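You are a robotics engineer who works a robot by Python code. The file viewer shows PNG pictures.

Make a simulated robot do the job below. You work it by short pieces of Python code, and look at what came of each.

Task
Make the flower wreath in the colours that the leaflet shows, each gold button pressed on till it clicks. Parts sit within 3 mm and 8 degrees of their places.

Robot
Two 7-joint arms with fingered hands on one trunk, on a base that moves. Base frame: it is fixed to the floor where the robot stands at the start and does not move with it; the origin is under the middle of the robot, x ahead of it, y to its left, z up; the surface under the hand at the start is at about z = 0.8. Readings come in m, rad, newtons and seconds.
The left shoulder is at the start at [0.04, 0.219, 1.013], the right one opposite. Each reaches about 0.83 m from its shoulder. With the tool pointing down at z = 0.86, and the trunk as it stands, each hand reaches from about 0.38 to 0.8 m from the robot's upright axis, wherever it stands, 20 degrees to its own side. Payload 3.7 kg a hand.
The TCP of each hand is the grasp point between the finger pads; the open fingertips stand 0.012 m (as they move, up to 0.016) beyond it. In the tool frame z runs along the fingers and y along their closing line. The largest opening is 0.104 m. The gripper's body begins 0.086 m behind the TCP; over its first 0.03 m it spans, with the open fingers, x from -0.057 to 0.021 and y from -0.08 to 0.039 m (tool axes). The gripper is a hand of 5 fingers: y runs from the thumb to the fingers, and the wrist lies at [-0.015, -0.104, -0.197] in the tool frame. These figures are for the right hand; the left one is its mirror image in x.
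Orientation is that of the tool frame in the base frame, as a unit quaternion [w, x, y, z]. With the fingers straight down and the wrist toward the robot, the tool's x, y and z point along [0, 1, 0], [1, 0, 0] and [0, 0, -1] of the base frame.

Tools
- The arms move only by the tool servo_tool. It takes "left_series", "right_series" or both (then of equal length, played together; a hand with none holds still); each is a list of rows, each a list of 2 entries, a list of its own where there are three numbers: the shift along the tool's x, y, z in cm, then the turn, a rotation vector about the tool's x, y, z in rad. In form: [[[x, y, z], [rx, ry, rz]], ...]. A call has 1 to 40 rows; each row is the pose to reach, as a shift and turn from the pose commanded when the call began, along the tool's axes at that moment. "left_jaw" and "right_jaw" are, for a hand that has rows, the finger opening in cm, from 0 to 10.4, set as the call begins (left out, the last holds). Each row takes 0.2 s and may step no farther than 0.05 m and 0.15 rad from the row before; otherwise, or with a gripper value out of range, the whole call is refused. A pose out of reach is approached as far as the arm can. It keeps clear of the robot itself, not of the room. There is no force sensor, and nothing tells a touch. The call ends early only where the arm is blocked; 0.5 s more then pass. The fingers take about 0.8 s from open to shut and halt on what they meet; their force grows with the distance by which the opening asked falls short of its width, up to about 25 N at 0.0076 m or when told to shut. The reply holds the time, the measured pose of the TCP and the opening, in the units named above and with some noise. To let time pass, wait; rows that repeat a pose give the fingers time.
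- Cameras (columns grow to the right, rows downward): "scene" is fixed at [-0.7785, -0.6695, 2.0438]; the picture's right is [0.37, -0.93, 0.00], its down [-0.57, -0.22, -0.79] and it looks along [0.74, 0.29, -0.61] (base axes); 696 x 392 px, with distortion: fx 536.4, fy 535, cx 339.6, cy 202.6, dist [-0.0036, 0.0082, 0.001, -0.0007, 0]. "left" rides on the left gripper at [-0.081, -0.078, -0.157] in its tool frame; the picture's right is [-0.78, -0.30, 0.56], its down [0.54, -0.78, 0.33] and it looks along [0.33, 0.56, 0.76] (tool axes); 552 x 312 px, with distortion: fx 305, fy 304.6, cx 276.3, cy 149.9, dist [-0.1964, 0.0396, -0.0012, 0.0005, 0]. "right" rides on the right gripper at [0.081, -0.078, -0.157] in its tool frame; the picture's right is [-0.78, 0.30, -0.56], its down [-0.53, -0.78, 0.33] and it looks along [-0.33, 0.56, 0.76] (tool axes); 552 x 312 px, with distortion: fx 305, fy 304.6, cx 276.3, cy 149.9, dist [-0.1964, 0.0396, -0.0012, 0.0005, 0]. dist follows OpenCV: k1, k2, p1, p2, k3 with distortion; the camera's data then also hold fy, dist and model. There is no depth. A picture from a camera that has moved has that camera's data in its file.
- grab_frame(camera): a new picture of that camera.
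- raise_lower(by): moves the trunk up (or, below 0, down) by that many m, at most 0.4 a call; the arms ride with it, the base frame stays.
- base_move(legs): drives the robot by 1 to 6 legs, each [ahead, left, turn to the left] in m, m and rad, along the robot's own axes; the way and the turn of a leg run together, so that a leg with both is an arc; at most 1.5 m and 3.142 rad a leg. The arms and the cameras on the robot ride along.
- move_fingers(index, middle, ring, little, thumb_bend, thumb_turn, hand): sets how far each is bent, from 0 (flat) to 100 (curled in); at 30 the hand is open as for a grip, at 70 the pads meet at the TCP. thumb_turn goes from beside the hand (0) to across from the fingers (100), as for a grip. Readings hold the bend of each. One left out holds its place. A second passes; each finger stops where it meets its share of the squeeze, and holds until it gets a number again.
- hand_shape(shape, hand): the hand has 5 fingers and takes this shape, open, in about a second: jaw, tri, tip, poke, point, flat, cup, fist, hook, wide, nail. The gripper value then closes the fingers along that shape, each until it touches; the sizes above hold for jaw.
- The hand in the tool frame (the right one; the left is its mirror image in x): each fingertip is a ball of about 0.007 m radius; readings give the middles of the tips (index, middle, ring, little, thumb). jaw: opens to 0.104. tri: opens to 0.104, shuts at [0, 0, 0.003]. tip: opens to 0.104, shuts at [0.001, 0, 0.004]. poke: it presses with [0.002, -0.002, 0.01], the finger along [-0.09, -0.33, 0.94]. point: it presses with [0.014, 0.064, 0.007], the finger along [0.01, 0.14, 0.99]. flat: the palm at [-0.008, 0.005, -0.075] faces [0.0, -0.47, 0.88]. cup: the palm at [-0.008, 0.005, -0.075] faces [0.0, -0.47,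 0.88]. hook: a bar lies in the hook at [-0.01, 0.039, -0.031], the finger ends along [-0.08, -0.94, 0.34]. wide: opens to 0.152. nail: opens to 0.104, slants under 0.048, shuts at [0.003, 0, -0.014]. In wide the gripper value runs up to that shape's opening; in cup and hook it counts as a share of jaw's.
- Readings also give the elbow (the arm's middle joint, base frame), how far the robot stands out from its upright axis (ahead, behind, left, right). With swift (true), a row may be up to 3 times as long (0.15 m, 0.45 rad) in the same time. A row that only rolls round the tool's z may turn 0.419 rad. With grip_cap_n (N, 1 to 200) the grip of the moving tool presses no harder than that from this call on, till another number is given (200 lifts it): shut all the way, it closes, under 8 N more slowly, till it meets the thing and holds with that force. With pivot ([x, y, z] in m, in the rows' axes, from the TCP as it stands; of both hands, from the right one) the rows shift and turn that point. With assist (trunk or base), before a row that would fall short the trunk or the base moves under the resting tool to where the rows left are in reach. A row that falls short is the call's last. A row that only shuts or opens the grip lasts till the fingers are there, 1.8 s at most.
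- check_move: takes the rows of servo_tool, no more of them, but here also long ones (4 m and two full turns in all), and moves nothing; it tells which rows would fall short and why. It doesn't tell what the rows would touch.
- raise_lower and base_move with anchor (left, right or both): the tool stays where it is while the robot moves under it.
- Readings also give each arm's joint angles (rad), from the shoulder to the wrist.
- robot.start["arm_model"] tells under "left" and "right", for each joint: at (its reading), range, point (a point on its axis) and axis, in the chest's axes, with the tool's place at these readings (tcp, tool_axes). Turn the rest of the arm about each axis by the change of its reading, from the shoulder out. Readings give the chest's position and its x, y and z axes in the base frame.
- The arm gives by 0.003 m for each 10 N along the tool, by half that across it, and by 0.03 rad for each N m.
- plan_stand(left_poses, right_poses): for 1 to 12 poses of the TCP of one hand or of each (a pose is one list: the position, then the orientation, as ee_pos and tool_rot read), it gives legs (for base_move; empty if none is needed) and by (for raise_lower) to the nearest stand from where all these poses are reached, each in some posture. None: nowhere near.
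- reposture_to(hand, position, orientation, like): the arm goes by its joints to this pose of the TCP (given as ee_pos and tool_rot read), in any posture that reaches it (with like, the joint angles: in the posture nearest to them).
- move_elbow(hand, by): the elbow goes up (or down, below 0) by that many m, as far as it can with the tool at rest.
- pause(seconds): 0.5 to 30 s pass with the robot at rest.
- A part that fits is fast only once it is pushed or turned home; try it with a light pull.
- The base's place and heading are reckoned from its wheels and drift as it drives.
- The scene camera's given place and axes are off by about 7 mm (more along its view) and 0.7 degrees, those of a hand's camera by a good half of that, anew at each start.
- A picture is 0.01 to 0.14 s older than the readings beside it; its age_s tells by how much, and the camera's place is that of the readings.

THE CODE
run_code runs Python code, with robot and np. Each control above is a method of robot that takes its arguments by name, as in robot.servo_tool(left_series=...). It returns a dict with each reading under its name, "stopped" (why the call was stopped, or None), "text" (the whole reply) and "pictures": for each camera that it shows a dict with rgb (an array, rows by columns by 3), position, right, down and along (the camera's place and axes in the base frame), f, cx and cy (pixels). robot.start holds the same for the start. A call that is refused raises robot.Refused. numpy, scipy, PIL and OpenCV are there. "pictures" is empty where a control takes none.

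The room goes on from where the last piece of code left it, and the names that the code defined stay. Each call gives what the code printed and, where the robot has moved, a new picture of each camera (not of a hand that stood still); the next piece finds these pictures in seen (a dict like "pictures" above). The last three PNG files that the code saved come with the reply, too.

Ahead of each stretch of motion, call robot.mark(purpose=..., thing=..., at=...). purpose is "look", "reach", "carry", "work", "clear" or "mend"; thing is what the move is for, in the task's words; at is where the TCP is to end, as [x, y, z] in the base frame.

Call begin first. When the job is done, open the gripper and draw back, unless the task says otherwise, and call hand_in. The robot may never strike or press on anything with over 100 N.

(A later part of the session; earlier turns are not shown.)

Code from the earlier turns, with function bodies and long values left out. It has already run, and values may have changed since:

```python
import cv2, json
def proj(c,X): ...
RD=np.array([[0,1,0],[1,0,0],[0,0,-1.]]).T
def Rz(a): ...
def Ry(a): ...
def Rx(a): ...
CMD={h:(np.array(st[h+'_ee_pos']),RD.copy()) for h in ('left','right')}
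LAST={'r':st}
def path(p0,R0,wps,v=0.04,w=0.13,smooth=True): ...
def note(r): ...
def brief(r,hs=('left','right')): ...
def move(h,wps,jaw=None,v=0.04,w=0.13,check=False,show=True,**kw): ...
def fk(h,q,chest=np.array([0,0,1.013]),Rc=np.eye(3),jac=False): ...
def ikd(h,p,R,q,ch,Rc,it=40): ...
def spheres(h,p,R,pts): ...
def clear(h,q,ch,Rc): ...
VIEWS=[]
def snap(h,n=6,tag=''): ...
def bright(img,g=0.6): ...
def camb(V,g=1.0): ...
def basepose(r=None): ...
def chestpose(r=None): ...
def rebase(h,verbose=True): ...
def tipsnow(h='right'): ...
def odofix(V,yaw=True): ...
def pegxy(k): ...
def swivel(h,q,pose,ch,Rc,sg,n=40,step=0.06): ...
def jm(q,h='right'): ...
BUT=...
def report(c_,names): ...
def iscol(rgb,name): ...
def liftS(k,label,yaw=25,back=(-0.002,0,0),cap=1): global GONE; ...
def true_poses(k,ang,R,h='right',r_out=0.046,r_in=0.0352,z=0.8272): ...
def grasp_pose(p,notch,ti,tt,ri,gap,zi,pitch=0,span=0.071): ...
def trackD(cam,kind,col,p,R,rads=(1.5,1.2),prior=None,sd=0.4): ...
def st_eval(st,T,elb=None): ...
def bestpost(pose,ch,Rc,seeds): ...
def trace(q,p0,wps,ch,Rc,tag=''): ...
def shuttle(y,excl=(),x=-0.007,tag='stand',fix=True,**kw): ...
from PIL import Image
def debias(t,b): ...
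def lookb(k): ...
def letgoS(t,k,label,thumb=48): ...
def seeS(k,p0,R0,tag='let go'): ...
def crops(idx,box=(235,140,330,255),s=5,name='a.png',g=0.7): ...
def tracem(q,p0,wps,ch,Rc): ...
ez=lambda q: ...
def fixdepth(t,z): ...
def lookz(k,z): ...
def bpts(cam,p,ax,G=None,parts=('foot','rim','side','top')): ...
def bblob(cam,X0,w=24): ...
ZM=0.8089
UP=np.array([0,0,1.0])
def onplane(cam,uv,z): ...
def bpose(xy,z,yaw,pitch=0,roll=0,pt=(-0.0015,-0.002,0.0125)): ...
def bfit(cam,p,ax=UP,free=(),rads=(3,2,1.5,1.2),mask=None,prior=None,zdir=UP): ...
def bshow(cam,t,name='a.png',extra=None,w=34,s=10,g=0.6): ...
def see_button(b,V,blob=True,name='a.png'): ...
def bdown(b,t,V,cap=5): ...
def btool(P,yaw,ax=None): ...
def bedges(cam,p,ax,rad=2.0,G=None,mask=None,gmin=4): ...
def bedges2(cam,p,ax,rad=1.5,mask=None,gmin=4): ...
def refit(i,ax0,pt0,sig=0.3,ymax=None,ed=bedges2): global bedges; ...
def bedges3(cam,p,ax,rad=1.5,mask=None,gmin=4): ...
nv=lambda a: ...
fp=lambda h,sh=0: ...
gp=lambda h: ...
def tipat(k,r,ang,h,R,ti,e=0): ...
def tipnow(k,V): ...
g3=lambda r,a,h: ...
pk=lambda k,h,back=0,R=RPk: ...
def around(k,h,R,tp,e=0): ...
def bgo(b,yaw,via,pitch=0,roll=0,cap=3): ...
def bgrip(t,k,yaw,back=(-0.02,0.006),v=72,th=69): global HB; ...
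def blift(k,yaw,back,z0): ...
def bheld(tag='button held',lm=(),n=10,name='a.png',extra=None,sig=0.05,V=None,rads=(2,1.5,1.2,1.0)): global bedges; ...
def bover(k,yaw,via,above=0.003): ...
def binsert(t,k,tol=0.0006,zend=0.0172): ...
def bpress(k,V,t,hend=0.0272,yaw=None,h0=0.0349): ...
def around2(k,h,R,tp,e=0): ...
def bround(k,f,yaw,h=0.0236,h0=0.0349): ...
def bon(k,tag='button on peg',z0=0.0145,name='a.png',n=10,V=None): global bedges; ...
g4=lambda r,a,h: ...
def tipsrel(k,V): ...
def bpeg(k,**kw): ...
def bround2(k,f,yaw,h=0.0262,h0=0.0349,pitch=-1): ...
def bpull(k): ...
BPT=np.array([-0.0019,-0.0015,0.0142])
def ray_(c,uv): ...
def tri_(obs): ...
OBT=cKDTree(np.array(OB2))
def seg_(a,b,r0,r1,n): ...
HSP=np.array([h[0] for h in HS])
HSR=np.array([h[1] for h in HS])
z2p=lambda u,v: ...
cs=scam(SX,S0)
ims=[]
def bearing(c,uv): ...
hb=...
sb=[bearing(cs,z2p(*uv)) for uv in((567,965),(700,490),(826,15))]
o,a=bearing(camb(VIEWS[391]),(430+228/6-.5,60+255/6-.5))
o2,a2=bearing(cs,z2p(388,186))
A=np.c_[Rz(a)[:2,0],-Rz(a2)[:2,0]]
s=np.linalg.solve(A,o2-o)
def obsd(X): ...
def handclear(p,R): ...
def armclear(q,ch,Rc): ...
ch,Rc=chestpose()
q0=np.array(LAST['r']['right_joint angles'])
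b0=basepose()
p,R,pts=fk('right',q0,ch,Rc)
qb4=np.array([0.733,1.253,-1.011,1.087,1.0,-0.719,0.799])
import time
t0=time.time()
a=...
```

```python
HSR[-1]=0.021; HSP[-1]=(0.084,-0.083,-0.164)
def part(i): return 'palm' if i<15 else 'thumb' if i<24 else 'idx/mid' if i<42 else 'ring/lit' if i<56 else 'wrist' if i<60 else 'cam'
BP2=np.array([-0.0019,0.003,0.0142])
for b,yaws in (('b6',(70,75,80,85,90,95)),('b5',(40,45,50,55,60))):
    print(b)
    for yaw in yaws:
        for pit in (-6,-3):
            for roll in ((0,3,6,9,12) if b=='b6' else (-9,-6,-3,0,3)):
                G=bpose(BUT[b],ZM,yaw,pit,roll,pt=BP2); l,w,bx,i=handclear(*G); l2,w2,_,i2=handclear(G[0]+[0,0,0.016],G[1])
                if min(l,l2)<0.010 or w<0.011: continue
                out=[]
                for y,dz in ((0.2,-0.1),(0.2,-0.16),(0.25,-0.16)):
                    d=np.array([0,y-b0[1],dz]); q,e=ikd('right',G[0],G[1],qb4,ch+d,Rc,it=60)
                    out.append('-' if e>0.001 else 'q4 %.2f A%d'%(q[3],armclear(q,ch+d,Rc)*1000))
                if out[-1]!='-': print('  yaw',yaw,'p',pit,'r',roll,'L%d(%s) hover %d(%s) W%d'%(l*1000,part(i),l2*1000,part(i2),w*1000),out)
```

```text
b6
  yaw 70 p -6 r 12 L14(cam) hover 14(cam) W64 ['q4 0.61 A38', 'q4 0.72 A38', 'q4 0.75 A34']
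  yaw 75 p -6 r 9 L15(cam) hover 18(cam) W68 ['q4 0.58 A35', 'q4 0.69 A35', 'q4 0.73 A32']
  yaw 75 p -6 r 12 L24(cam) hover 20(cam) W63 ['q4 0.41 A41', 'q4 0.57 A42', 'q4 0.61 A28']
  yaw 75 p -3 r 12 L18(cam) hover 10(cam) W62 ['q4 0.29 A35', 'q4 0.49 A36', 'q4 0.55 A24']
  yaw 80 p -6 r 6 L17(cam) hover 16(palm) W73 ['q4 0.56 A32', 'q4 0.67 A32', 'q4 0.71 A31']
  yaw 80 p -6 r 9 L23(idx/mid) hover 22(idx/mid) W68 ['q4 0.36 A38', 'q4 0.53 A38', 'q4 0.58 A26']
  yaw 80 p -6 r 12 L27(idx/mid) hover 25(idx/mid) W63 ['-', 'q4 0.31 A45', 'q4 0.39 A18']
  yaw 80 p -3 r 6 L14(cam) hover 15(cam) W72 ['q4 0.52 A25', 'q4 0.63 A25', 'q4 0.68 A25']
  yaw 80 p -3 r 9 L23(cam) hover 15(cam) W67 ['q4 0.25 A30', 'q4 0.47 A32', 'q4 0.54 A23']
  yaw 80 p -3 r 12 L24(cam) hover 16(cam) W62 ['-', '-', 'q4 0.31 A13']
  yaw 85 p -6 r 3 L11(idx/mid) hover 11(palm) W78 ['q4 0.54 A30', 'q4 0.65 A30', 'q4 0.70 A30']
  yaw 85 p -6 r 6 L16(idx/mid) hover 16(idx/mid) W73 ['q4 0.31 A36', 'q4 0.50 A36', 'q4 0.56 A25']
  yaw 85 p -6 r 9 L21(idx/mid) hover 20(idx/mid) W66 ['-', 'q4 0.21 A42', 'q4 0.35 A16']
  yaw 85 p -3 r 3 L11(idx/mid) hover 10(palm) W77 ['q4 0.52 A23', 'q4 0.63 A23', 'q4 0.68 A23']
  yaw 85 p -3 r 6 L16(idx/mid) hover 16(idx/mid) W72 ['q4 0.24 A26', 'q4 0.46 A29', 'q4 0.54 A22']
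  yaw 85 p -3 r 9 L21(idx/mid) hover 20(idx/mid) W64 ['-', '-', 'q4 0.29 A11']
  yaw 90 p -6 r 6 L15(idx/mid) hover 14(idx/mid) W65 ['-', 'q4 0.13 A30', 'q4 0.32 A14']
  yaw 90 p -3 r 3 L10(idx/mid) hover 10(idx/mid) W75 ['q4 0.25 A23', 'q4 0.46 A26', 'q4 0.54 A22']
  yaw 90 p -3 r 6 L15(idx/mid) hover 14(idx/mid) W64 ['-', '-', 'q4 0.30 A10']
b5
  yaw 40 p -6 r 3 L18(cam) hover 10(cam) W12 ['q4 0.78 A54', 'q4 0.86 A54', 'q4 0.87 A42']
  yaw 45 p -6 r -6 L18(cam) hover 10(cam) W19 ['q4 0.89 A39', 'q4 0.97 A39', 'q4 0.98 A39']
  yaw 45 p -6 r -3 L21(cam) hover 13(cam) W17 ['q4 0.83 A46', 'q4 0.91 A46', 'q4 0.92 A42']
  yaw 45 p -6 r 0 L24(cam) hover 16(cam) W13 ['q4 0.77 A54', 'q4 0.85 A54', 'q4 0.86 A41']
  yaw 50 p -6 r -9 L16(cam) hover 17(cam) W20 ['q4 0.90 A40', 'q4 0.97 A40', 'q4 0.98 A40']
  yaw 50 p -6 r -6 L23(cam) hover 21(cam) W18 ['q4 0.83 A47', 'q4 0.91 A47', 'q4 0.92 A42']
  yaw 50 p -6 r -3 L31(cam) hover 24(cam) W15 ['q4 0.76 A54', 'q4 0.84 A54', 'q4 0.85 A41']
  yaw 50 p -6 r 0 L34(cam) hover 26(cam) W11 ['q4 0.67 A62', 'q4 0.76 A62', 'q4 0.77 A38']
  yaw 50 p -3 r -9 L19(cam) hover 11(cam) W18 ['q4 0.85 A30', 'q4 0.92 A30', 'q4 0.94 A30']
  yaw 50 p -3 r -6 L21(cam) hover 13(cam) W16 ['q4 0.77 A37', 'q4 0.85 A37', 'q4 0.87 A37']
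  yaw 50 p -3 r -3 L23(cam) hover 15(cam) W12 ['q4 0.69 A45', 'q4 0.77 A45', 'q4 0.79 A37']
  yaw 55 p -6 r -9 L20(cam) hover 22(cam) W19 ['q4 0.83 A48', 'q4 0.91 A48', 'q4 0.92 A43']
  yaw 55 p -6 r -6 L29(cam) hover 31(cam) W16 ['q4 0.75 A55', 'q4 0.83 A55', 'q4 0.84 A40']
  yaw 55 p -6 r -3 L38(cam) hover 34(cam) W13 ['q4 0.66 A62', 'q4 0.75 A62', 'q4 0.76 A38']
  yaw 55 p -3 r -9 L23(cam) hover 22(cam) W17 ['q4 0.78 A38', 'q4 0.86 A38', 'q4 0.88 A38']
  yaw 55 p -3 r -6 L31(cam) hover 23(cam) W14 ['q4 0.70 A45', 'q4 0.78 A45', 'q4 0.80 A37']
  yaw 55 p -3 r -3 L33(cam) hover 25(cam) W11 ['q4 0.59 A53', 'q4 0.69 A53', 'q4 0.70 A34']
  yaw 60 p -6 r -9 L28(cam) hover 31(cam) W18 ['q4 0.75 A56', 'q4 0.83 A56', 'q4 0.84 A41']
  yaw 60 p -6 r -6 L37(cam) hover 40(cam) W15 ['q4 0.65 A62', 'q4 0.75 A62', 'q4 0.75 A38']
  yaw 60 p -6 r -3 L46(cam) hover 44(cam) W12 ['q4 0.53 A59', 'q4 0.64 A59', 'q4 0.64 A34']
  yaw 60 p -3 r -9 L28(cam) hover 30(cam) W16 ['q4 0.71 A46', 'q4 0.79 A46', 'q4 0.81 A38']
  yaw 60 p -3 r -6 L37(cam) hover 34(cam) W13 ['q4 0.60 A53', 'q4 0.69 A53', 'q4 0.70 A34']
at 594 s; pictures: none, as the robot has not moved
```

```python
def chk(W,q=None,start=None,ch=None,Rc=None,tag='',verbose=True):
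    if ch is None: ch,Rc=chestpose()
    q=np.array(LAST['r']['right_joint angles'] if q is None else q); p0=start or CMD['right']; worst=dict(e=0,L=9,W=9,A=9,body=9,jm=9,q4=9)
    for i,wp in enumerate(W):
        em=0; L=Wl=A=B=9; j=9; pl=''; dq=0
        for p,R in path(p0[0],p0[1],[wp],0.02,0.07):
            qn,e=ikd('right',p,R,q,ch,Rc); dq=max(dq,abs(qn-q).max()); q=qn; em=max(em,e); l,w,bx,k=handclear(p,R)
            if l<L: L=l; pl=part(k)
            Wl=min(Wl,w,bx); A=min(A,armclear(q,ch,Rc)); c_=clear('right',q,ch,Rc); B=min(B,c_['body'],c_['cam']); j=min(j,jm(q).min()); worst['q4']=min(worst['q4'],q[3])
        p0=wp[:2]; worst.update(e=max(worst['e'],em),L=min(worst['L'],L),W=min(worst['W'],Wl),A=min(worst['A'],A),body=min(worst['body'],B),jm=min(worst['jm'],j))
        if verbose: print('  ',tag,i,wp[0].round(3),'e%.4f L%d(%s) W%d A%d body%d jm%.2f dq%.2f'%(em,L*1000,pl,Wl*1000,A*1000,B*1000,j,dq),q.round(2),fk('right',q,ch,Rc)[2][3].round(2))
    return q,worst
def Rypr(y,p=0,r=0): return Rz(y)@Rx(r)@Ry(p)@RD
G5=bpose(BUT['b5'],ZM,55,-5,-6,pt=BP2); G6=bpose(BUT['b6'],ZM,78,-5,8,pt=BP2)
for yS,dz in ((0.21,-0.12),):
    p_,R_=CMD['right']; A0=(np.array([0.66,-0.05,1.01]),Rypr(35)); q1,_=chk([(p_+[0,0,0.015],R_),A0],tag='up')
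    d=np.array([0,yS-b0[1],dz]); st=(A0[0]+d,A0[1]); c2=ch+d
    W5=[(np.array([0.78,0.175,0.875]),Rypr(52,-4,-4)),(G5[0]+[-0.012,-0.02,0.03],G5[1]),(G5[0]+[0,0,0.018],G5[1]),G5]
    q2,_=chk(W5,q1,st,c2,Rc,'b5')
    P0=bpose(pegxy(0)[:2],0.831,25,-5,-6,pt=BP2); W=[(G5[0]+[-0.01,-0.02,0.025],G5[1]),(np.array([0.77,0.16,0.875]),Rypr(50,-4,-5)),(P0[0]+[0.03,0.01,0.035],P0[1]),P0]
    q3,_=chk(W,q2,G5,c2,Rc,'P0')
    W6=[(P0[0]+[0.02,0,0.04],P0[1]),(np.array([0.76,0.16,0.875]),Rypr(66,-5,4)),(np.array([0.785,0.25,0.85]),G6[1]),(G6[0]+[0.002,-0.004,0.017],G6[1]),G6]
    q4,_=chk(W6,q3,P0,c2,Rc,'b6')
    P1=bpose(pegxy(1)[:2],0.831,30,-5,8,pt=BP2); W=[(G6[0]+[0.004,-0.02,0.012],G6[1]),(np.array([0.785,0.24,0.85]),G6[1]),(np.array([0.74,0.15,0.875]),Rypr(64,-5,8)),(P1[0]+[0.04,-0.005,0.035],P1[1]),P1]
    q5,_=chk(W,q4,G6,c2,Rc,'P1')
```

```text
up 0 [ 0.545 -0.036  0.866] e0.0000 L194(cam) W332 A257 body59 jm0.23 dq0.06 [ 0.62  1.95 -1.62  2.28  0.07 -0.76  2.11] [ 0.43 -0.25  1.3 ]
   up 1 [ 0.66 -0.05  1.01] e0.0000 L197(cam) W207 A262 body59 jm0.23 dq0.10 [ 0.13  2.34 -1.13  1.89  0.45  0.14  1.78] [ 0.4  -0.18  1.42]
   b5 0 [0.78  0.175 0.875] e0.0001 L70(cam) W84 A85 body59 jm0.27 dq0.10 [-0.29  2.07 -0.69  1.3   0.29  0.45  1.74] [0.47 0.02 1.23]
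   b5 1 [0.836 0.235 0.853] e0.0001 L36(cam) W28 A54 body58 jm0.27 dq0.14 [-0.88  2.04 -0.16  0.93  0.28  0.54  1.79] [0.51 0.08 1.17]
   b5 2 [0.848 0.255 0.841] e0.0001 L28(cam) W16 A43 body58 jm0.07 dq0.10 [-1.08  2.08 -0.02  0.8   0.33  0.58  1.8 ] [0.51 0.11 1.15]
   b5 3 [0.848 0.255 0.823] e0.0011 L29(cam) W16 A51 body58 jm0.00 dq0.08 [-1.15  2.08  0.    0.79  0.4   0.56  1.75] [0.52 0.11 1.14]
   P0 0 [0.838 0.235 0.848] e0.0000 L31(cam) W21 A53 body58 jm0.11 dq0.12 [-0.92  2.05 -0.15  0.9   0.33  0.55  1.76] [0.51 0.09 1.17]
   P0 1 [0.77  0.16  0.875] e0.0000 L40(cam) W38 A64 body59 jm0.38 dq0.15 [-0.19  2.09 -0.79  1.38  0.31  0.38  1.71] [0.46 0.01 1.24]
   P0 2 [0.607 0.056 0.88 ] e0.0000 L82(cam) W114 A90 body59 jm0.15 dq0.11 [ 0.6   2.42 -1.47  2.18  0.37 -0.22  1.64] [ 0.33 -0.09  1.28]
   P0 3 [0.577 0.046 0.845] e0.0000 L123(cam) W283 A94 body59 jm0.16 dq0.07 [ 0.8   2.4  -1.67  2.24  0.24 -0.31  1.62] [ 0.31 -0.13  1.25]
   b6 0 [0.597 0.046 0.885] e0.0000 L124(cam) W283 A94 body59 jm0.11 dq0.06 [ 0.62  2.46 -1.51  2.2   0.35 -0.19  1.64] [ 0.31 -0.1   1.29]
   b6 1 [0.76  0.16  0.875] e0.0001 L87(idx/mid) W93 A87 body51 jm0.15 dq0.19 [-0.15  1.9  -0.68  1.08  0.06  0.84  1.72] [ 0.47 -0.01  1.19]
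   b6 2 [0.785 0.25  0.85 ] e0.0082 L49(idx/mid) W59 A58 body35 jm0.00 dq0.31 [-1.15  2.04 -0.    0.65  0.41  1.13  1.6 ] [0.52 0.1  1.14]
   b6 3 [0.775 0.31  0.84 ] e0.0108 L22(palm) W61 A23 body37 jm0.00 dq0.03 [-1.15  2.13 -0.    0.76  0.46  1.    1.62] [0.52 0.13 1.15]
   b6 4 [0.773 0.314 0.823] e0.0159 L17(cam) W69 A24 body47 jm0.00 dq0.06 [-1.15  2.13 -0.    0.82  0.48  0.94  1.58] [0.52 0.12 1.15]
   P1 0 [0.777 0.294 0.835] e0.0136 L24(idx/mid) W65 A31 body43 jm0.00 dq0.04 [-1.15  2.1  -0.    0.75  0.45  1.01  1.6 ] [0.52 0.12 1.15]
   P1 1 [0.785 0.24  0.85 ] e0.0097 L35(idx/mid) W59 A51 body34 jm0.00 dq0.05 [-1.15  2.02 -0.    0.64  0.4   1.15  1.59] [0.51 0.09 1.14]
   P1 2 [0.74  0.15  0.875] e0.0001 L61(idx/mid) W67 A63 body34 jm0.06 dq0.22 [-0.2   1.99 -0.82  1.15  0.33  0.88  1.61] [0.47 0.   1.21]
   P1 3 [0.576 0.118 0.88 ] e0.0001 L62(idx/mid) W127 A89 body54 jm0.18 dq0.16 [ 0.66  2.39 -1.47  2.21  0.73 -0.05  1.37] [ 0.33 -0.1   1.27]
   P1 4 [0.536 0.123 0.845] e0.0000 L95(cam) W303 A94 body59 jm0.19 dq0.10 [ 0.96  2.37 -1.7   2.33  0.59 -0.24  1.33] [ 0.31 -0.14  1.22]
at 594 s; pictures: none, as the robot has not moved
```

```python
def under(q,pose,ch,Rc,d,n=10):
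    for s in np.linspace(0,1,n+1)[1:]: q,e=ikd('right',pose[0],pose[1],q,ch+d*s,Rc)
    return q,e
def plan56(yS,dz,verbose=True):
    p_,R_=CMD['right']; dy=yS-b0[1]; A0=(np.array([0.765,0.16-dy,0.88]),Rypr(42,-4,-4)); q1,_=chk([(p_+[0,0,0.015],R_),(p_+[0.04,0.005,0.035],Rypr(18)),A0],tag='up',verbose=verbose)
    d=np.array([0,dy,0]); st=(A0[0]+d,A0[1]); q1,e=under(q1,st,ch+d,Rc,np.array([0,0,dz])); c2=ch+d+[0,0,dz]; print('  lowered',q1.round(2),e)
    W5=[(G5[0]+[-0.014,-0.022,0.03],G5[1]),(G5[0]+[0,0,0.018],G5[1]),G5]
    q2,w2=chk(W5,q1,st,c2,Rc,'b5',verbose)
    P0=bpose(pegxy(0)[:2],0.831,25,-5,-6,pt=BP2); W=[(G5[0]+[-0.01,-0.02,0.025],G5[1]),(np.array([0.77,0.16,0.875]),Rypr(46,-4,-5)),(P0[0]+[0.03,0.01,0.035],P0[1]),P0]
    q3,w3=chk(W,q2,G5,c2,Rc,'P0',verbose)
    W6=[(P0[0]+[0.02,0,0.04],P0[1]),(np.array([0.75,0.16,0.875]),Rypr(55,-5,2)),(np.array([0.778,0.25,0.85]),Rypr(74,-5,7)),(G6[0]+[0.002,-0.004,0.017],G6[1]),G6]
    q4,w4=chk(W6,q3,P0,c2,Rc,'b6',verbose)
    P1=bpose(pegxy(1)[:2],0.831,30,-5,8,pt=BP2); W=[(G6[0]+[0.003,-0.02,0.012],G6[1]),(np.array([0.778,0.24,0.85]),Rypr(74,-5,7)),(np.array([0.74,0.15,0.875]),Rypr(55,-5,8)),(P1[0]+[0.04,-0.005,0.035],P1[1]),P1]
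    q5,w5=chk(W,q4,G6,c2,Rc,'P1',verbose)
    for w in (w2,w3,w4,w5): print({k:round(float(v),3) for k,v in w.items()})
plan56(0.21,-0.12)
```

```text
up 0 [ 0.545 -0.036  0.866] e0.0000 L194(cam) W332 A257 body59 jm0.23 dq0.06 [ 0.62  1.95 -1.62  2.28  0.07 -0.76  2.11] [ 0.43 -0.25  1.3 ]
   up 1 [ 0.585 -0.031  0.886] e0.0000 L192(cam) W290 A257 body59 jm0.27 dq0.07 [ 0.56  1.99 -1.45  2.17  0.27 -0.59  1.92] [ 0.42 -0.25  1.31]
   up 2 [ 0.765 -0.011  0.88 ] e0.0001 L194(cam) W107 A170 body59 jm0.41 dq0.20 [-0.43  1.85 -0.57  1.35  0.56  0.14  1.44] [ 0.49 -0.16  1.28]
  lowered [-0.28  2.19 -0.82  1.47  0.65  0.31  1.58] 4.98334762451303e-06
   b5 0 [0.834 0.233 0.853] e0.0001 L37(cam) W30 A56 body58 jm0.25 dq0.13 [-0.9   2.12 -0.31  0.94  0.57  0.57  1.63] [0.51 0.1  1.18]
   b5 1 [0.848 0.255 0.841] e0.0001 L28(cam) W16 A43 body58 jm0.06 dq0.10 [-1.1   2.15 -0.19  0.8   0.61  0.61  1.68] [0.51 0.12 1.16]
   b5 2 [0.848 0.255 0.823] e0.0011 L29(cam) W16 A51 body58 jm0.00 dq0.19 [-1.15  2.08 -0.    0.79  0.41  0.57  1.74] [0.52 0.11 1.14]
   P0 0 [0.838 0.235 0.848] e0.0000 L31(cam) W21 A53 body58 jm0.11 dq0.12 [-0.92  2.05 -0.16  0.9   0.34  0.55  1.75] [0.51 0.09 1.17]
   P0 1 [0.77  0.16  0.875] e0.0000 L39(cam) W38 A63 body59 jm0.38 dq0.15 [-0.2   2.11 -0.79  1.42  0.34  0.32  1.75] [0.46 0.02 1.24]
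   P0 2 [0.607 0.056 0.88 ] e0.0000 L75(cam) W115 A90 body59 jm0.15 dq0.10 [ 0.59  2.42 -1.47  2.18  0.34 -0.21  1.67] [ 0.33 -0.09  1.29]
   P0 3 [0.577 0.046 0.845] e0.0000 L123(cam) W283 A94 body59 jm0.16 dq0.07 [ 0.79  2.39 -1.67  2.24  0.21 -0.31  1.65] [ 0.31 -0.12  1.25]
   b6 0 [0.597 0.046 0.885] e0.0000 L124(cam) W283 A94 body59 jm0.11 dq0.06 [ 0.61  2.46 -1.51  2.2   0.33 -0.19  1.67] [ 0.31 -0.1   1.29]
   b6 1 [0.75  0.16  0.875] e0.0001 L85(idx/mid) W107 A90 body58 jm0.15 dq0.12 [-0.05  2.02 -0.86  1.33  0.21  0.56  1.74] [ 0.46 -0.01  1.22]
   b6 2 [0.778 0.25  0.85 ] e0.0001 L44(idx/mid) W67 A65 body43 jm0.08 dq0.28 [-1.07  1.95  0.17  0.75  0.14  1.02  1.72] [0.51 0.07 1.14]
   b6 3 [0.775 0.31  0.84 ] e0.0108 L22(palm) W67 A23 body41 jm0.00 dq0.27 [-1.15  2.13 -0.    0.76  0.46  1.    1.62] [0.52 0.13 1.15]
   b6 4 [0.773 0.314 0.823] e0.0159 L17(cam) W69 A24 body47 jm0.00 dq0.06 [-1.15  2.13 -0.    0.82  0.48  0.94  1.58] [0.52 0.12 1.15]
   P1 0 [0.776 0.294 0.835] e0.0132 L23(idx/mid) W66 A31 body43 jm0.00 dq0.04 [-1.15  2.1  -0.    0.76  0.45  1.01  1.6 ] [0.52 0.12 1.15]
   P1 1 [0.778 0.24  0.85 ] e0.0047 L32(idx/mid) W67 A52 body39 jm0.00 dq0.09 [-1.05  2.02 -0.07  0.74  0.4   1.05  1.61] [0.51 0.09 1.15]
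   P1 2 [0.74  0.15  0.875] e0.0001 L58(idx/mid) W74 A70 body45 jm0.30 dq0.20 [-0.15  2.04 -0.9   1.27  0.43  0.72  1.65] [0.46 0.   1.23]
   P1 3 [0.576 0.118 0.88 ] e0.0000 L63(idx/mid) W130 A90 body57 jm0.18 dq0.13 [ 0.66  2.39 -1.47  2.21  0.71 -0.05  1.39] [ 0.33 -0.1   1.27]
   P1 4 [0.536 0.123 0.845] e0.0000 L95(cam) W303 A94 body59 jm0.19 dq0.10 [ 0.95  2.37 -1.7   2.33  0.57 -0.23  1.34] [ 0.31 -0.14  1.22]
{'e': 0.001, 'L': 0.029, 'W': 0.016, 'A': 0.043, 'body': 0.058, 'jm': 0.0, 'q4': 0.787}
{'e': 0.0, 'L': 0.032, 'W': 0.021, 'A': 0.053, 'body': 0.059, 'jm': 0.109, 'q4': 0.844}
{'e': 0.016, 'L': 0.018, 'W': 0.067, 'A': 0.023, 'body': 0.041, 'jm': 0.0, 'q4': 0.713}
{'e': 0.013, 'L': 0.024, 'W': 0.067, 'A': 0.031, 'body': 0.04, 'jm': 0.0, 'q4': 0.702}
at 594 s; pictures: none, as the robot has not moved
```

```python
def lower_elbow(q,pose,ch,Rc,by):
    z0=fk('right',q,ch,Rc)[2][3][2]
    for q2 in swivel('right',q,pose,ch,Rc,-1,n=80,step=0.04):
        q=q2
        if fk('right',q,ch,Rc)[2][3][2]<z0-by: break
    return q
def plan56(yS,dz,A,yawA,eb=0,ride=False,verbose=False):
    p_,R_=CMD['right']; dy=yS-b0[1]; A0=(np.array(A),Rypr(yawA,-4,-2)); q1,_=chk([(p_+[0,0,0.012],R_),(p_+[0.04,0.012,0.028],R_),A0],tag='up',verbose=verbose)
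    if eb: q1=lower_elbow(q1,A0,ch,Rc,eb)
    print(yS,dz,A,yawA,eb,ride,'\n  out',q1.round(2),fk('right',q1,ch,Rc)[2][3].round(2)); d=np.array([0,dy,0]); st=A0
    if ride: st=(A0[0]+d,A0[1])
    else: q1,e=under(q1,st,ch,Rc,d)
    q1,e=under(q1,st,ch+d,Rc,np.array([0,0,dz])); c2=ch+d+[0,0,dz]; print('  lowered',q1.round(2),round(e,4))
    W5=[(np.array([0.79,0.17,0.868]),Rypr(46,-5,-5)),(G5[0]+[-0.014,-0.022,0.03],G5[1]),(G5[0]+[0,0,0.018],G5[1]),G5]
    q2,w2=chk(W5,q1,st,c2,Rc,'b5',verbose)
    P0=bpose(pegxy(0)[:2],0.831,25,-5,-6,pt=BP2); W=[(G5[0]+[-0.01,-0.02,0.025],G5[1]),(np.array([0.77,0.16,0.87]),Rypr(42,-5,-5)),(P0[0]+[0.03,0.01,0.035],P0[1]),P0]
    q3,w3=chk(W,q2,G5,c2,Rc,'P0',verbose)
    W6=[(P0[0]+[0.02,0,0.03],P0[1]),(np.array([0.76,0.16,0.865]),Rypr(45,-5,0)),(np.array([0.778,0.25,0.845]),Rypr(72,-5,7)),(G6[0]+[0.002,-0.004,0.017],G6[1]),G6]
    q4,w4=chk(W6,q3,P0,c2,Rc,'b6',verbose)
    P1=bpose(pegxy(1)[:2],0.831,30,-5,8,pt=BP2); W=[(G6[0]+[0.003,-0.02,0.012],G6[1]),(np.array([0.778,0.24,0.845]),Rypr(72,-5,7)),(np.array([0.74,0.15,0.868]),Rypr(48,-5,8)),(P1[0]+[0.04,-0.005,0.035],P1[1]),P1]
    q5,w5=chk(W,q4,G6,c2,Rc,'P1',verbose)
    for w,q in ((w2,q2),(w3,q3),(w4,q4),(w5,q5)): print('   ',{k:round(float(v),3) for k,v in w.items()},q.round(2))
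plan56(0.21,-0.12,[0.77,0.05,0.872],15)
plan56(0.21,-0.12,[0.77,0.05,0.872],15,eb=0.06)
plan56(0.21,-0.12,[0.76,-0.05,0.872],15,eb=0.06,ride=True)
```

```text
0.21 -0.12 [0.77, 0.05, 0.872] 15 0 False 
  out [ 0.59  1.51 -1.06  1.44  0.83 -0.66  1.15] [ 0.48 -0.18  1.19]
  lowered [-0.26  2.23 -1.08  1.5   1.24  0.22  1.39] 0.0001
    {'e': 0.001, 'L': 0.029, 'W': 0.016, 'A': 0.037, 'body': 0.057, 'jm': 0.0, 'q4': 0.788} [-1.15  2.08 -0.01  0.79  0.42  0.57  1.74]
    {'e': 0.0, 'L': 0.032, 'W': 0.021, 'A': 0.053, 'body': 0.059, 'jm': 0.109, 'q4': 0.844} [ 0.78  2.39 -1.67  2.24  0.19 -0.31  1.67]
    {'e': 0.016, 'L': 0.018, 'W': 0.067, 'A': 0.023, 'body': 0.042, 'jm': 0.0, 'q4': 0.723} [-1.15  2.13 -0.    0.82  0.48  0.94  1.58]
    {'e': 0.013, 'L': 0.024, 'W': 0.067, 'A': 0.031, 'body': 0.042, 'jm': 0.0, 'q4': 0.729} [ 0.94  2.37 -1.69  2.33  0.55 -0.23  1.37]
0.21 -0.12 [0.77, 0.05, 0.872] 15 0.06 False 
  out [-0.16  1.31 -0.05  1.44  0.75 -0.83  0.91] [ 0.46 -0.2   1.13]
  lowered [-1.02  1.11  1.23  1.5   1.11 -1.02  0.28] 0.0
    {'e': 0.007, 'L': 0.029, 'W': 0.016, 'A': 0.043, 'body': 0.059, 'jm': 0.0, 'q4': 0.801} [-1.15  1.92  0.39  0.85  2.86 -0.51 -1.05]
    {'e': 0.0, 'L': 0.032, 'W': 0.021, 'A': 0.053, 'body': 0.059, 'jm': 0.021, 'q4': 0.845} [ 0.42  2.38 -1.57  2.24  2.62  0.36 -0.61]
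    {'e': 0.0, 'L': 0.018, 'W': 0.067, 'A': 0.03, 'body': 0.034, 'jm': 0.122, 'q4': 0.579} [ 0.94  1.09 -0.58  0.58  1.77 -1.28 -1.06]
    {'e': 0.0, 'L': 0.024, 'W': 0.067, 'A': 0.039, 'body': 0.032, 'jm': 0.0, 'q4': 0.583} [ 0.67  2.35 -1.6   2.33  2.8   0.21 -0.79]
0.21 -0.12 [0.76, -0.05, 0.872] 15 0.06 True 
  out [ 1.78  1.79 -2.24  1.49  0.9  -0.55  0.93] [ 0.44 -0.25  1.19]
  lowered [ 1.82  1.9  -1.84  1.62  1.07 -0.94  0.61] 0.0
    {'e': 0.0, 'L': 0.029, 'W': 0.016, 'A': 0.043, 'body': 0.059, 'jm': 0.48, 'q4': 0.776} [ 1.59  1.3  -2.04  0.78  2.38 -0.63 -0.86]
    {'e': 0.0, 'L': 0.032, 'W': 0.021, 'A': 0.053, 'body': 0.059, 'jm': 0.0, 'q4': 0.845} [ 1.83  2.57 -1.84  2.24  1.   -0.93  0.34]
    {'e': 0.0, 'L': 0.018, 'W': 0.067, 'A': 0.03, 'body': 0.041, 'jm': 0.0, 'q4': 0.58} [ 1.56  1.15 -2.15  0.58  2.86 -1.06 -1.27]
    {'e': 0.0, 'L': 0.024, 'W': 0.067, 'A': 0.039, 'body': 0.04, 'jm': 0.012, 'q4': 0.583} [ 1.79  2.53 -1.89  2.33  1.16 -0.83  0.43]
at 594 s; pictures: none, as the robot has not moved
```

```python
def rest56(q1,st,c2,verbose=False,y0=25,y1=30):
    W5=[(np.array([0.79,0.17,0.868]),Rypr(46,-5,-5)),(G5[0]+[-0.014,-0.022,0.03],G5[1]),(G5[0]+[0,0,0.018],G5[1]),G5]
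    q2,e2,j2,_,_=tracem(q1,st,W5,c2,Rc)
    P0=bpose(pegxy(0)[:2],0.831,y0,-5,-6,pt=BP2); W=[(G5[0]+[-0.01,-0.02,0.025],G5[1]),(np.array([0.77,0.16,0.87]),Rypr(42,-5,-5)),(P0[0]+[0.03,0.01,0.035],P0[1]),P0]
    q3,e3,j3,_,_=tracem(q2,G5,W,c2,Rc)
    W6=[(P0[0]+[0.02,0,0.03],P0[1]),(np.array([0.76,0.16,0.865]),Rypr(45,-5,0)),(np.array([0.778,0.25,0.845]),Rypr(72,-5,7)),(G6[0]+[0.002,-0.004,0.017],G6[1]),G6]
    q4,e4,j4,_,_=tracem(q3,P0,W6,c2,Rc)
    P1=bpose(pegxy(1)[:2],0.831,y1,-5,8,pt=BP2); W=[(G6[0]+[0.003,-0.02,0.012],G6[1]),(np.array([0.778,0.24,0.845]),Rypr(72,-5,7)),(np.array([0.74,0.15,0.868]),Rypr(48,-5,8)),(P1[0]+[0.04,-0.005,0.035],P1[1]),P1]
    q5,e5,j5,_,_=tracem(q4,G6,W,c2,Rc)
    print('    e',np.round([e2,e3,e4,e5],3),'jm',np.round([j2,j3,j4,j5],2),q2.round(1),q3.round(1),q4.round(1),q5.round(1))
p_,R_=CMD['right']; A0=(np.array([0.77,0.05,0.872]),Rypr(15,-4,-2)); qA,*_=tracem(q0,CMD['right'],[(p_+[0,0,0.012],R_),(p_+[0.04,0.012,0.028],R_),A0],ch,Rc)
for yS,dz in ((0.19,-0.12),):
    d=np.array([0,yS-b0[1],0]); c2=ch+d+[0,0,dz]
    for sg in (1,-1):
        sw=[qA]+swivel('right',qA,A0,ch,Rc,sg,n=24,step=0.06)
        for q in sw[::4]:
            qq,e=under(q,A0,ch,Rc,d); qq,e=under(qq,A0,ch+d,Rc,np.array([0,0,dz]))
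            print(yS,dz,sg,q.round(2),fk('right',q,ch,Rc)[2][3].round(3),'->',qq.round(2),fk('right',qq,c2,Rc)[2][3].round(3)); rest56(qq,A0,c2)
```

```text
0.19 -0.12 1 [ 0.57  1.51 -1.04  1.44  0.82 -0.66  1.15] [ 0.484 -0.185  1.193] -> [ 0.23  2.08 -1.08  1.53  1.77 -0.21  0.54] [ 0.432 -0.061  1.234]
    e [0.    0.    0.021 0.014] jm [0.55 0.05 0.   0.  ] [ 0.8  1.2 -0.6  0.8  1.6 -0.9 -0.7] [-0.2  2.4 -1.3  2.3  2.3  0.7  0.1] [-1.2  2.2 -0.1  0.8  0.6  0.9  1.6] [ 0.9  2.3 -1.6  2.4  0.5 -0.3  1.5]
0.19 -0.12 1 [ 0.73  1.52 -1.21  1.44  0.83 -0.65  1.16] [ 0.485 -0.184  1.196] -> [ 0.47  2.02 -1.16  1.53  1.59 -0.34  0.6 ] [ 0.424 -0.087  1.21 ]
    e [0.    0.    0.021 0.014] jm [0.59 0.19 0.   0.  ] [ 0.9  1.2 -0.8  0.8  1.7 -0.8 -0.7] [ 1.   2.4 -1.7  2.3  0.6 -0.5  1.2] [-1.2  2.2 -0.1  0.8  0.6  0.9  1.6] [ 0.9  2.3 -1.6  2.4  0.5 -0.3  1.5]
0.19 -0.12 1 [ 0.9   1.52 -1.39  1.44  0.83 -0.65  1.17] [ 0.485 -0.183  1.198] -> [ 0.72  1.98 -1.26  1.53  1.48 -0.46  0.59] [ 0.418 -0.105  1.184]
    e [0.    0.    0.021 0.014] jm [0.63 0.18 0.   0.  ] [ 1.   1.2 -1.   0.8  1.8 -0.8 -0.7] [ 1.1  2.4 -1.7  2.3  0.7 -0.5  1.1] [-1.2  2.2 -0.1  0.8  0.6  0.9  1.6] [ 0.9  2.3 -1.6  2.4  0.5 -0.3  1.5]
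0.19 -0.12 1 [ 1.06  1.52 -1.56  1.44  0.83 -0.64  1.18] [ 0.486 -0.182  1.201] -> [ 0.94  1.96 -1.36  1.53  1.41 -0.56  0.56] [ 0.414 -0.117  1.161]
    e [0. 0. 0. 0.] jm [0.65 0.17 0.17 0.16] [ 1.1  1.3 -1.2  0.8  1.9 -0.8 -0.7] [ 1.2  2.4 -1.7  2.3  0.7 -0.5  1. ] [ 1.2  1.1 -1.1  0.5  2.1 -1.2 -1.1] [ 0.3  2.3 -1.4  2.4  2.4  0.4 -0.2]
0.19 -0.12 1 [ 1.22  1.52 -1.73  1.44  0.83 -0.63  1.19] [ 0.487 -0.181  1.203] -> [ 1.15  1.95 -1.47  1.53  1.35 -0.64  0.53] [ 0.41  -0.125  1.14 ]
    e [0. 0. 0. 0.] jm [0.66 0.15 0.17 0.13] [ 1.2  1.3 -1.4  0.8  2.  -0.7 -0.7] [ 1.3  2.4 -1.8  2.3  0.8 -0.6  0.8] [ 1.3  1.1 -1.4  0.5  2.3 -1.1 -1.1] [ 0.   2.4 -1.3  2.4  2.2  0.6  0.1]
0.19 -0.12 1 [ 1.39  1.52 -1.91  1.44  0.83 -0.63  1.21] [ 0.487 -0.179  1.205] -> [ 1.34  1.94 -1.57  1.53  1.3  -0.72  0.5 ] [ 0.408 -0.13   1.12 ]
    e [0. 0. 0. 0.] jm [0.66 0.13 0.16 0.16] [ 1.3  1.3 -1.6  0.8  2.1 -0.7 -0.7] [ 1.5  2.4 -1.8  2.3  0.9 -0.7  0.7] [ 1.4  1.1 -1.7  0.5  2.5 -1.1 -1.2] [ 1.3  2.4 -1.8  2.4  0.9 -0.5  0.9]
0.19 -0.12 1 [ 1.55  1.51 -2.08  1.44  0.83 -0.62  1.22] [ 0.488 -0.178  1.208] -> [ 1.53  1.95 -1.66  1.53  1.25 -0.78  0.47] [ 0.406 -0.133  1.1  ]
    e [0. 0. 0. 0.] jm [0.66 0.09 0.14 0.15] [ 1.4  1.3 -1.8  0.8  2.2 -0.7 -0.8] [ 1.6  2.5 -1.8  2.3  0.9 -0.8  0.6] [ 1.5  1.1 -1.9  0.5  2.7 -1.1 -1.2] [ 1.6  2.4 -1.9  2.4  1.  -0.7  0.7]
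0.19 -0.12 -1 [ 0.57  1.51 -1.04  1.44  0.82 -0.66  1.15] [ 0.484 -0.185  1.193] -> [ 0.23  2.08 -1.08  1.53  1.77 -0.21  0.54] [ 0.432 -0.061  1.234]
    e [0.    0.    0.021 0.014] jm [0.55 0.05 0.   0.  ] [ 0.8  1.2 -0.6  0.8  1.6 -0.9 -0.7] [-0.2  2.4 -1.3  2.3  2.3  0.7  0.1] [-1.2  2.2 -0.1  0.8  0.6  0.9  1.6] [ 0.9  2.3 -1.6  2.4  0.5 -0.3  1.5]
0.19 -0.12 -1 [ 0.41  1.5  -0.86  1.44  0.82 -0.67  1.14] [ 0.483 -0.186  1.19 ] -> [-0.24  2.23 -1.02  1.53  1.18  0.14  1.44] [0.451 0.016 1.27 ]
    e [0.004 0.    0.021 0.014] jm [0.   0.17 0.   0.  ] [-1.2  2.1 -0.   0.8  0.4  0.5  1.8] [ 0.7  2.4 -1.6  2.3  0.1 -0.4  1.8] [-1.2  2.2 -0.1  0.8  0.6  0.9  1.6] [ 0.9  2.3 -1.6  2.4  0.5 -0.3  1.5]
0.19 -0.12 -1 [ 0.25  1.49 -0.68  1.44  0.82 -0.69  1.12] [ 0.482 -0.188  1.186] -> [-0.19  2.21 -1.02  1.53  0.99  0.11  1.59] [0.449 0.006 1.268]
    e [0.004 0.    0.021 0.014] jm [0.   0.17 0.   0.  ] [-1.2  2.1 -0.   0.8  0.4  0.5  1.8] [ 0.7  2.4 -1.6  2.3  0.1 -0.4  1.8] [-1.2  2.2 -0.1  0.8  0.6  0.9  1.6] [ 0.9  2.3 -1.6  2.4  0.5 -0.3  1.5]
0.19 -0.12 -1 [ 0.1   1.47 -0.5   1.44  0.81 -0.7   1.09] [ 0.48  -0.19   1.179] -> [-0.16  2.2  -1.02  1.53  0.85  0.09  1.72] [0.448 0.001 1.266]
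    e [0.004 0.    0.021 0.014] jm [0.   0.17 0.   0.  ] [-1.2  2.1 -0.   0.8  0.4  0.5  1.8] [ 0.7  2.4 -1.6  2.3  0.1 -0.4  1.8] [-1.2  2.2 -0.1  0.8  0.6  0.9  1.6] [ 0.9  2.3 -1.6  2.4  0.5 -0.3  1.5]
0.19 -0.12 -1 [-0.04  1.44 -0.32  1.44  0.8  -0.74  1.04] [ 0.476 -0.193  1.169] -> [-0.15  2.19 -1.02  1.53  0.74  0.08  1.81] [ 0.447 -0.002  1.265]
    e [0.004 0.    0.021 0.014] jm [0.   0.17 0.   0.  ] [-1.2  2.1 -0.   0.8  0.4  0.5  1.8] [ 0.7  2.4 -1.6  2.3  0.1 -0.4  1.8] [-1.2  2.2 -0.1  0.8  0.6  0.9  1.6] [ 0.9  2.3 -1.6  2.4  0.5 -0.3  1.5]
0.19 -0.12 -1 [-0.14  1.37 -0.13  1.44  0.77 -0.79  0.97] [ 0.47  -0.196  1.149] -> [-1.01  1.14  1.19  1.53  1.08 -1.03  0.34] [ 0.401 -0.127  1.029]
    e [0.01 0.   0.   0.  ] jm [0.   0.07 0.12 0.  ] [-1.2  2.   0.4  0.9  2.9 -0.5 -1. ] [ 0.2  2.4 -1.5  2.3  2.6  0.4 -0.5] [ 1.   1.  -0.5  0.5  1.6 -1.3 -1. ] [ 0.6  2.3 -1.5  2.4  2.8  0.3 -0.7]
0.19 -0.12 -1 [-0.16  1.26  0.02  1.44  0.73 -0.87  0.85] [ 0.46  -0.197  1.119] -> [-0.93  1.12  1.16  1.53  1.05 -1.06  0.32] [ 0.401 -0.124  1.019]
    e [0.01 0.   0.   0.  ] jm [0.   0.07 0.12 0.  ] [-1.2  2.   0.4  0.9  2.9 -0.5 -1. ] [ 0.2  2.4 -1.5  2.3  2.6  0.4 -0.5] [ 1.   1.  -0.5  0.5  1.6 -1.3 -1. ] [ 0.6  2.3 -1.5  2.4  2.8  0.3 -0.7]
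at 594 s; pictures: none, as the robot has not moved
```

```python
p_,R_=CMD['right']; U0=(p_+[0.012,0,0.03],R_); qU,*_=tracem(q0,CMD['right'],[U0],ch,Rc); print(qU.round(2),fk('right',qU,ch,Rc)[2][3].round(3))
yS=0.2; dz=-0.125; d=np.array([0,yS-b0[1],0]); c2=ch+d+[0,0,dz]; A0=(np.array([0.76,-0.055,0.875]),Rypr(22,-4,-3))
for eb in (0.05,0.07,0.09,0.11):
    q=lower_elbow(qU,U0,ch,Rc,eb); q1,e,j,_,_=tracem(q,U0,[A0],ch,Rc); st=(A0[0]+d,A0[1]); qq,e=under(q1,st,ch+d,Rc,np.array([0,0,dz]))
    print(eb,q.round(2),fk('right',q,ch,Rc)[2][3].round(3),'out',q1.round(2),'lowered',qq.round(2),[round(x,3) for x in handclear(*st)]); rest56(qq,st,c2)
```

```text
[ 0.61  1.99 -1.56  2.27  0.15 -0.72  2.05] [ 0.419 -0.253  1.31 ]
0.05 [ 1.18  2.04 -1.93  2.27  0.33 -0.78  1.67] [ 0.385 -0.297  1.26 ] out [ 0.9   1.74 -1.59  1.47  1.02 -0.31  0.92] lowered [ 0.94  1.92 -1.29  1.59  1.38 -0.61  0.52] [np.float64(0.073), np.float64(0.117), np.float64(0.463), 64]
    e [0. 0. 0. 0.] jm [0.68 0.14 0.14 0.16] [ 1.1  1.3 -1.2  0.8  1.9 -0.8 -0.7] [ 1.2  2.4 -1.7  2.3  0.8 -0.5  0.9] [ 1.2  1.1 -1.2  0.6  2.2 -1.2 -1.1] [ 0.4  2.4 -1.5  2.3  2.4  0.3 -0.2]
0.07 [ 1.34  2.07 -2.03  2.27  0.38 -0.81  1.55] [ 0.372 -0.308  1.24 ] out [ 1.12  1.75 -1.76  1.47  1.04 -0.35  0.86] lowered [ 1.18  1.91 -1.43  1.59  1.32 -0.7   0.49] [np.float64(0.073), np.float64(0.117), np.float64(0.463), 64]
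    e [0. 0. 0. 0.] jm [0.7  0.12 0.14 0.13] [ 1.2  1.3 -1.4  0.8  2.  -0.7 -0.7] [ 1.3  2.4 -1.8  2.3  0.9 -0.6  0.8] [ 1.3  1.2 -1.4  0.6  2.4 -1.1 -1.1] [ 0.1  2.4 -1.4  2.3  2.1  0.5  0.1]
0.09 [ 1.51  2.12 -2.12  2.27  0.42 -0.85  1.43] [ 0.358 -0.317  1.216] out [ 1.33  1.76 -1.92  1.47  1.05 -0.39  0.8 ] lowered [ 1.4   1.9  -1.56  1.59  1.28 -0.77  0.46] [np.float64(0.073), np.float64(0.117), np.float64(0.463), 64]
    e [0. 0. 0. 0.] jm [0.7  0.09 0.13 0.16] [ 1.4  1.3 -1.6  0.8  2.1 -0.7 -0.8] [ 1.5  2.5 -1.8  2.3  0.9 -0.7  0.6] [ 1.4  1.2 -1.7  0.6  2.6 -1.1 -1.2] [ 1.4  2.4 -1.8  2.3  1.  -0.5  0.8]
0.11 [ 1.62  2.16 -2.18  2.27  0.45 -0.88  1.34] [ 0.347 -0.322  1.199] out [ 1.48  1.77 -2.02  1.47  1.05 -0.41  0.75] lowered [ 1.54  1.9  -1.64  1.59  1.25 -0.82  0.44] [np.float64(0.073), np.float64(0.117), np.float64(0.463), 64]
    e [0. 0. 0. 0.] jm [0.68 0.07 0.12 0.12] [ 1.4  1.3 -1.8  0.8  2.2 -0.7 -0.8] [ 1.6  2.5 -1.8  2.3  1.  -0.8  0.5] [ 1.5  1.1 -1.9  0.6  2.7 -1.1 -1.2] [ 1.6  2.4 -1.8  2.3  1.1 -0.7  0.6]
at 594 s; pictures: none, as the robot has not moved
```

```python
robot.mark(purpose='clear',thing='gold button',at=U0[0].tolist())
r=move('right',[(p_+[0.001,0,0.012],R_),U0],grip_cap_n=200,show=False)
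V,t=bon(6,'risen',z0=0.0136,name=None); report(camb(V),['on6','sm6','on1','sm1'])
robot.mark(purpose='reach',thing='gold button',at=G5[0].tolist())
r=note(robot.move_elbow(hand='right',by=-0.085)); brief(r,('right',)); rebase('right')
q,w=chk([A0])
assert w['e']<0.001 and q[0]>1.0
r=move('right',[A0])
```

```text
button on 6 [ 0.11  0.3  13.83] rms 0.2 41 tips r [28.4 29.5 15.3] z [58.7 58.7 59.8] tool-CMD [-0.7  0.2 -0.1]
  on6 [0.  0.2 6.6] ang -0.8 was -0.7 rms 0.26 62
  sm6 [ 0.2  0.1 12.4] ang 2.2 was 2.0 rms 0.44 80
  on1 [ 0.5 -0.3  6.4] ang 0.0 was 0.3 rms 0.25 67
  sm1 [ 0.4 -0.1 12.4] ang 0.0 was 0.3 rms 0.25 113
t 597.3 stopped None base [-0.0072, 0.0391, 1.01] chest [-0.0052, 0.0432, 1.2155]
  right [ 0.55693644 -0.03722445  0.8811    ] err mm [-0.4 -1.  -0.2] rot err [0.003 0.001 0.001] w 0.0291 elbow [0.3654, -0.3107, 1.2292] q [1.424, 2.107, -2.073, 2.279, 0.405, -0.827, 1.482]
right rebase n 9 res 0.0004 vs CMD [-0.   0.1  0. ] [0.0013 0.0002 0.0006] vs measured [0.3 1.1 0.2] [-0.002  -0.0005 -0.0001]
    0 [ 0.76  -0.055  0.875] e0.0001 L195(cam) W121 A191 body59 jm0.30 dq0.12 [ 1.23  1.76 -1.84  1.47  1.05 -0.37  0.82] [ 0.45 -0.24  1.22]
t 599.6 stopped None base [-0.0072, 0.0391, 1.01] chest [-0.0036, 0.044, 1.2164]
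  right [ 0.75976294 -0.05565219  0.8746    ] err mm [-0.2 -0.7 -0.4] rot err [-0.004 -0.004 -0.004] w 0.0291 elbow [0.448, -0.2418, 1.2241] q [1.216, 1.766, -1.829, 1.489, 1.005, -0.372, 0.862]
at 600 s; pictures: scene, right
```

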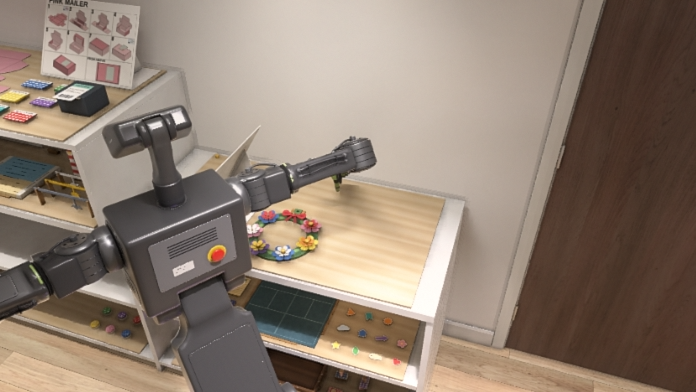

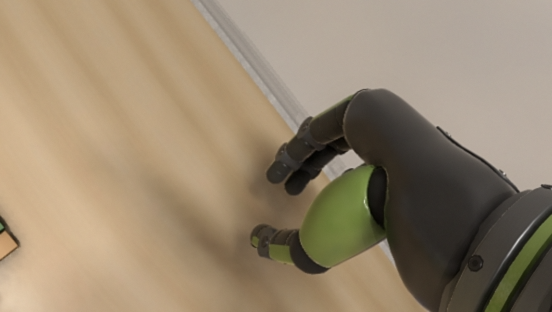

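```python
V=shuttle(0.2,x=-0.004,tag='stand b5')
r=note(robot.raise_lower(by=-0.125,anchor='right')); brief(r,('right','left')); rebase('right')
V=snap('right',8,'stand b5 low'); print(basepose())
def marks56(V,names=('b5','b6')):
    c=camb(V); out={}
    for b in names:
        bl=bblob(c,np.r_[BUT[b],ZM+0.0065],w=20)
        if bl is None: print(b,'no blob',proj(c,np.r_[BUT[b],ZM+0.0065]).round(0)); continue
        p=onplane(c,bl[0],ZM+0.0068); t=bfit(c,np.r_[p[:2],ZM]); out[b]=t['p'][:2]-BUT[b]; print(b,bl[0].round(0),t['p'].round(4),'seen-known',(out[b]*1000).round(1),'rms',round(t['rms'],2),t['ok'].sum())
    return out
o=marks56(V)
```

```text
t 601.6 stopped None base [-0.0002, 0.2055, 1.012] chest [-0.0004, 0.2074, 1.2156]
  right [0.76204107 0.1105399  0.8744    ] err mm [-5.1 -2.4 -0.6] rot err [-0.001  0.001  0.   ] w 0.0291 elbow [0.4524, -0.0759, 1.2267] q [1.213, 1.766, -1.827, 1.484, 1.023, -0.367, 0.848]
right rebase n 9 res 0.0002 vs CMD [-4.  -2.7 -0.4] [ 0.0011 -0.0003  0.0013] vs measured [ 1.2 -0.3  0.2] [ 0.0016 -0.001   0.0012]
t 604.2 stopped None base [-0.0002, 0.2054, 1.012] chest [-0.0015, 0.2043, 1.0911]
  right [0.76253494 0.10903787 0.8734    ] err mm [-0.7 -1.2 -1.2] rot err [ 0.002 -0.001  0.   ] w 0.0291 elbow [0.4215, -0.106, 1.1239] q [1.244, 1.92, -1.464, 1.607, 1.306, -0.717, 0.49]
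  left [-0.22548789  0.76717477  1.0569    ] err mm [   5.5   -9.1 -124.6] rot err [-0.     0.001  0.005] w 0.1037 elbow [-0.4595, 0.4867, 1.1161] q [1.37, 1.751, -0.859, 1.803, 1.805, -1.414, -0.091]
right rebase n 9 res 0.0002 vs CMD [0. 0. 0.] [0. 0. 0.] vs measured [0.7 1.2 1.2] [-0.0016  0.0011 -0.0001]
[-0.0002  0.2054  1.012 ]
b5 [194.  37.] [0.8522 0.2603 0.8089] seen-known [-0.8  4.1] rms 0.3 42
b6 [89.  7.] [0.7736 0.3217 0.8089] seen-known [-0.6  3.7] rms 0.29 28
at 604 s; pictures: scene, right, left
```

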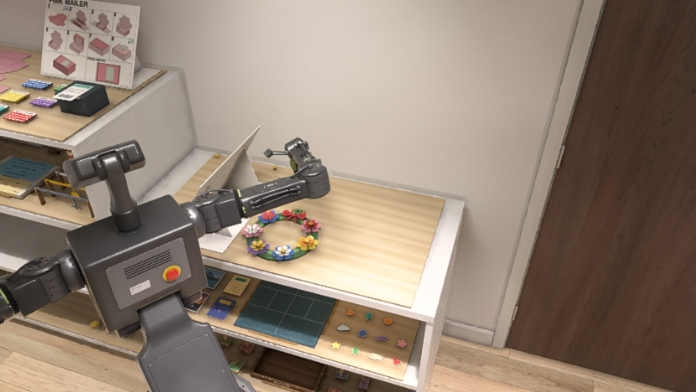

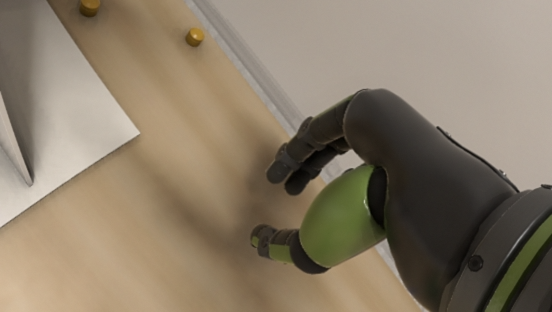

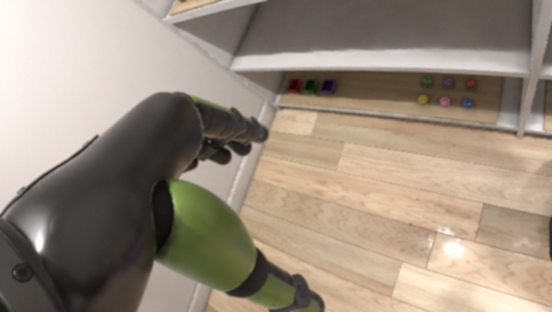

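```python
V['d']=np.r_[-(o['b5']+o['b6'])/2,0,0,0,0]; odofix(V,yaw=False); rebase('left')
r=note(robot.move_fingers(hand='right',index=60,middle=60,thumb_bend=64)); tp=tipsnow()[[0,1,4]]; print(r['right_bend'],tp.round(4).tolist())
def bplan(b,yaw,pit,roll,tp,hth=0.0092):
    R=Rypr(yaw,pit,roll); a=R.T@UP; x=(tp[0,0]+tp[1,0])/2+0.0003; hw=(tp[0,0]-tp[1,0])/2; ys=np.linspace(-0.012,0.012,481)
    rv=np.hypot(hw,tp[:2,1].mean()-ys); rt=np.hypot(tp[2,0]-x,ys-tp[2,1]); i=np.argmin(abs(rt-rv-0.0012))
    c=np.array([x,ys[i],0.004]); pt=c-a*(hth+(c-tp[2])@a); print('  pt',(pt*1000).round(1),'radii',(rv[i]*1000).round(1),(rt[i]*1000).round(1),'tip heights',((tp-pt)@a*1000).round(1))
    return pt,bpose(BUT[b],ZM,yaw,pit,roll,pt=pt)
BPT,G5=bplan('b5',55,-5,-4.5,tp)
W=[(np.array([0.795,0.175,0.864]),Rypr(46,-5,-4)),(G5[0]+[-0.012,-0.02,0.03],G5[1],0.035),(G5[0]+[-0.002,-0.002,0.019],G5[1],0.02)]
q,w=chk(W+[G5]); assert w['e']<0.001 and w['L']>0.02 and w['W']>0.011
r=move('right',W); V=snap('right',8,'b5 hover'); t=see_button('b5',V)
```

```text
ODO [ 0.0023 -0.0034  0.    ] -0.234
left rebase n 9 res 0.0004 vs CMD [   4.3   -5.6 -126.4] [0.0001 0.0009 0.0042] vs measured [-1.3  3.5 -1.8] [ 0.0003  0.0003 -0.0006]
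[60.0, 60.0, 100.0, 100.0, 62.0, 100.0] [[0.0057, 0.0203, 0.0041], [-0.0114, 0.0197, 0.0049], [0.0001, -0.0157, 0.0038]]
  pt [-1.7  2.8 14.9] radii 18.4 19.6 tip heights [11.6 12.1  9.2]
    0 [0.795 0.175 0.864] e0.0000 L67(cam) W72 A96 body59 jm0.68 dq0.14 [ 1.31  1.7  -1.49  1.32  1.76 -0.67 -0.26] [ 0.47 -0.07  1.1 ]
    1 [0.836 0.234 0.853] e0.0001 L40(cam) W27 A57 body59 jm0.89 dq0.15 [ 1.33  1.43 -1.48  0.94  1.97 -0.76 -0.63] [0.51 0.01 1.08]
    2 [0.846 0.252 0.842] e0.0000 L30(cam) W16 A47 body58 jm0.80 dq0.05 [ 1.32  1.35 -1.48  0.84  2.   -0.76 -0.67] [0.51 0.03 1.07]
    3 [0.848 0.254 0.823] e0.0000 L34(cam) W14 A55 body58 jm0.76 dq0.06 [ 1.27  1.32 -1.48  0.79  2.05 -0.72 -0.72] [0.51 0.04 1.06]
t 608.7 stopped None base [-0.0002, 0.2054, 1.012] chest [-0.001, 0.2056, 1.0915]
  right [0.84711317 0.2514895  0.8433    ] err mm [ 0.8 -1.   1. ] rot err [-0.001  0.001  0.001] w 0.0223 elbow [0.5099, 0.0371, 1.0701] q [1.292, 1.354, -1.422, 0.845, 1.967, -0.771, -0.663]
   b5 [0.8535 0.2572 0.8089] moved [0.5 1. ] rms 0.34 45 in tool [ 0.   5.  34.5] free z 1.5 T-CMD [ 0.4 -0.3  0.5]
at 609 s; pictures: scene, right, a.png
```

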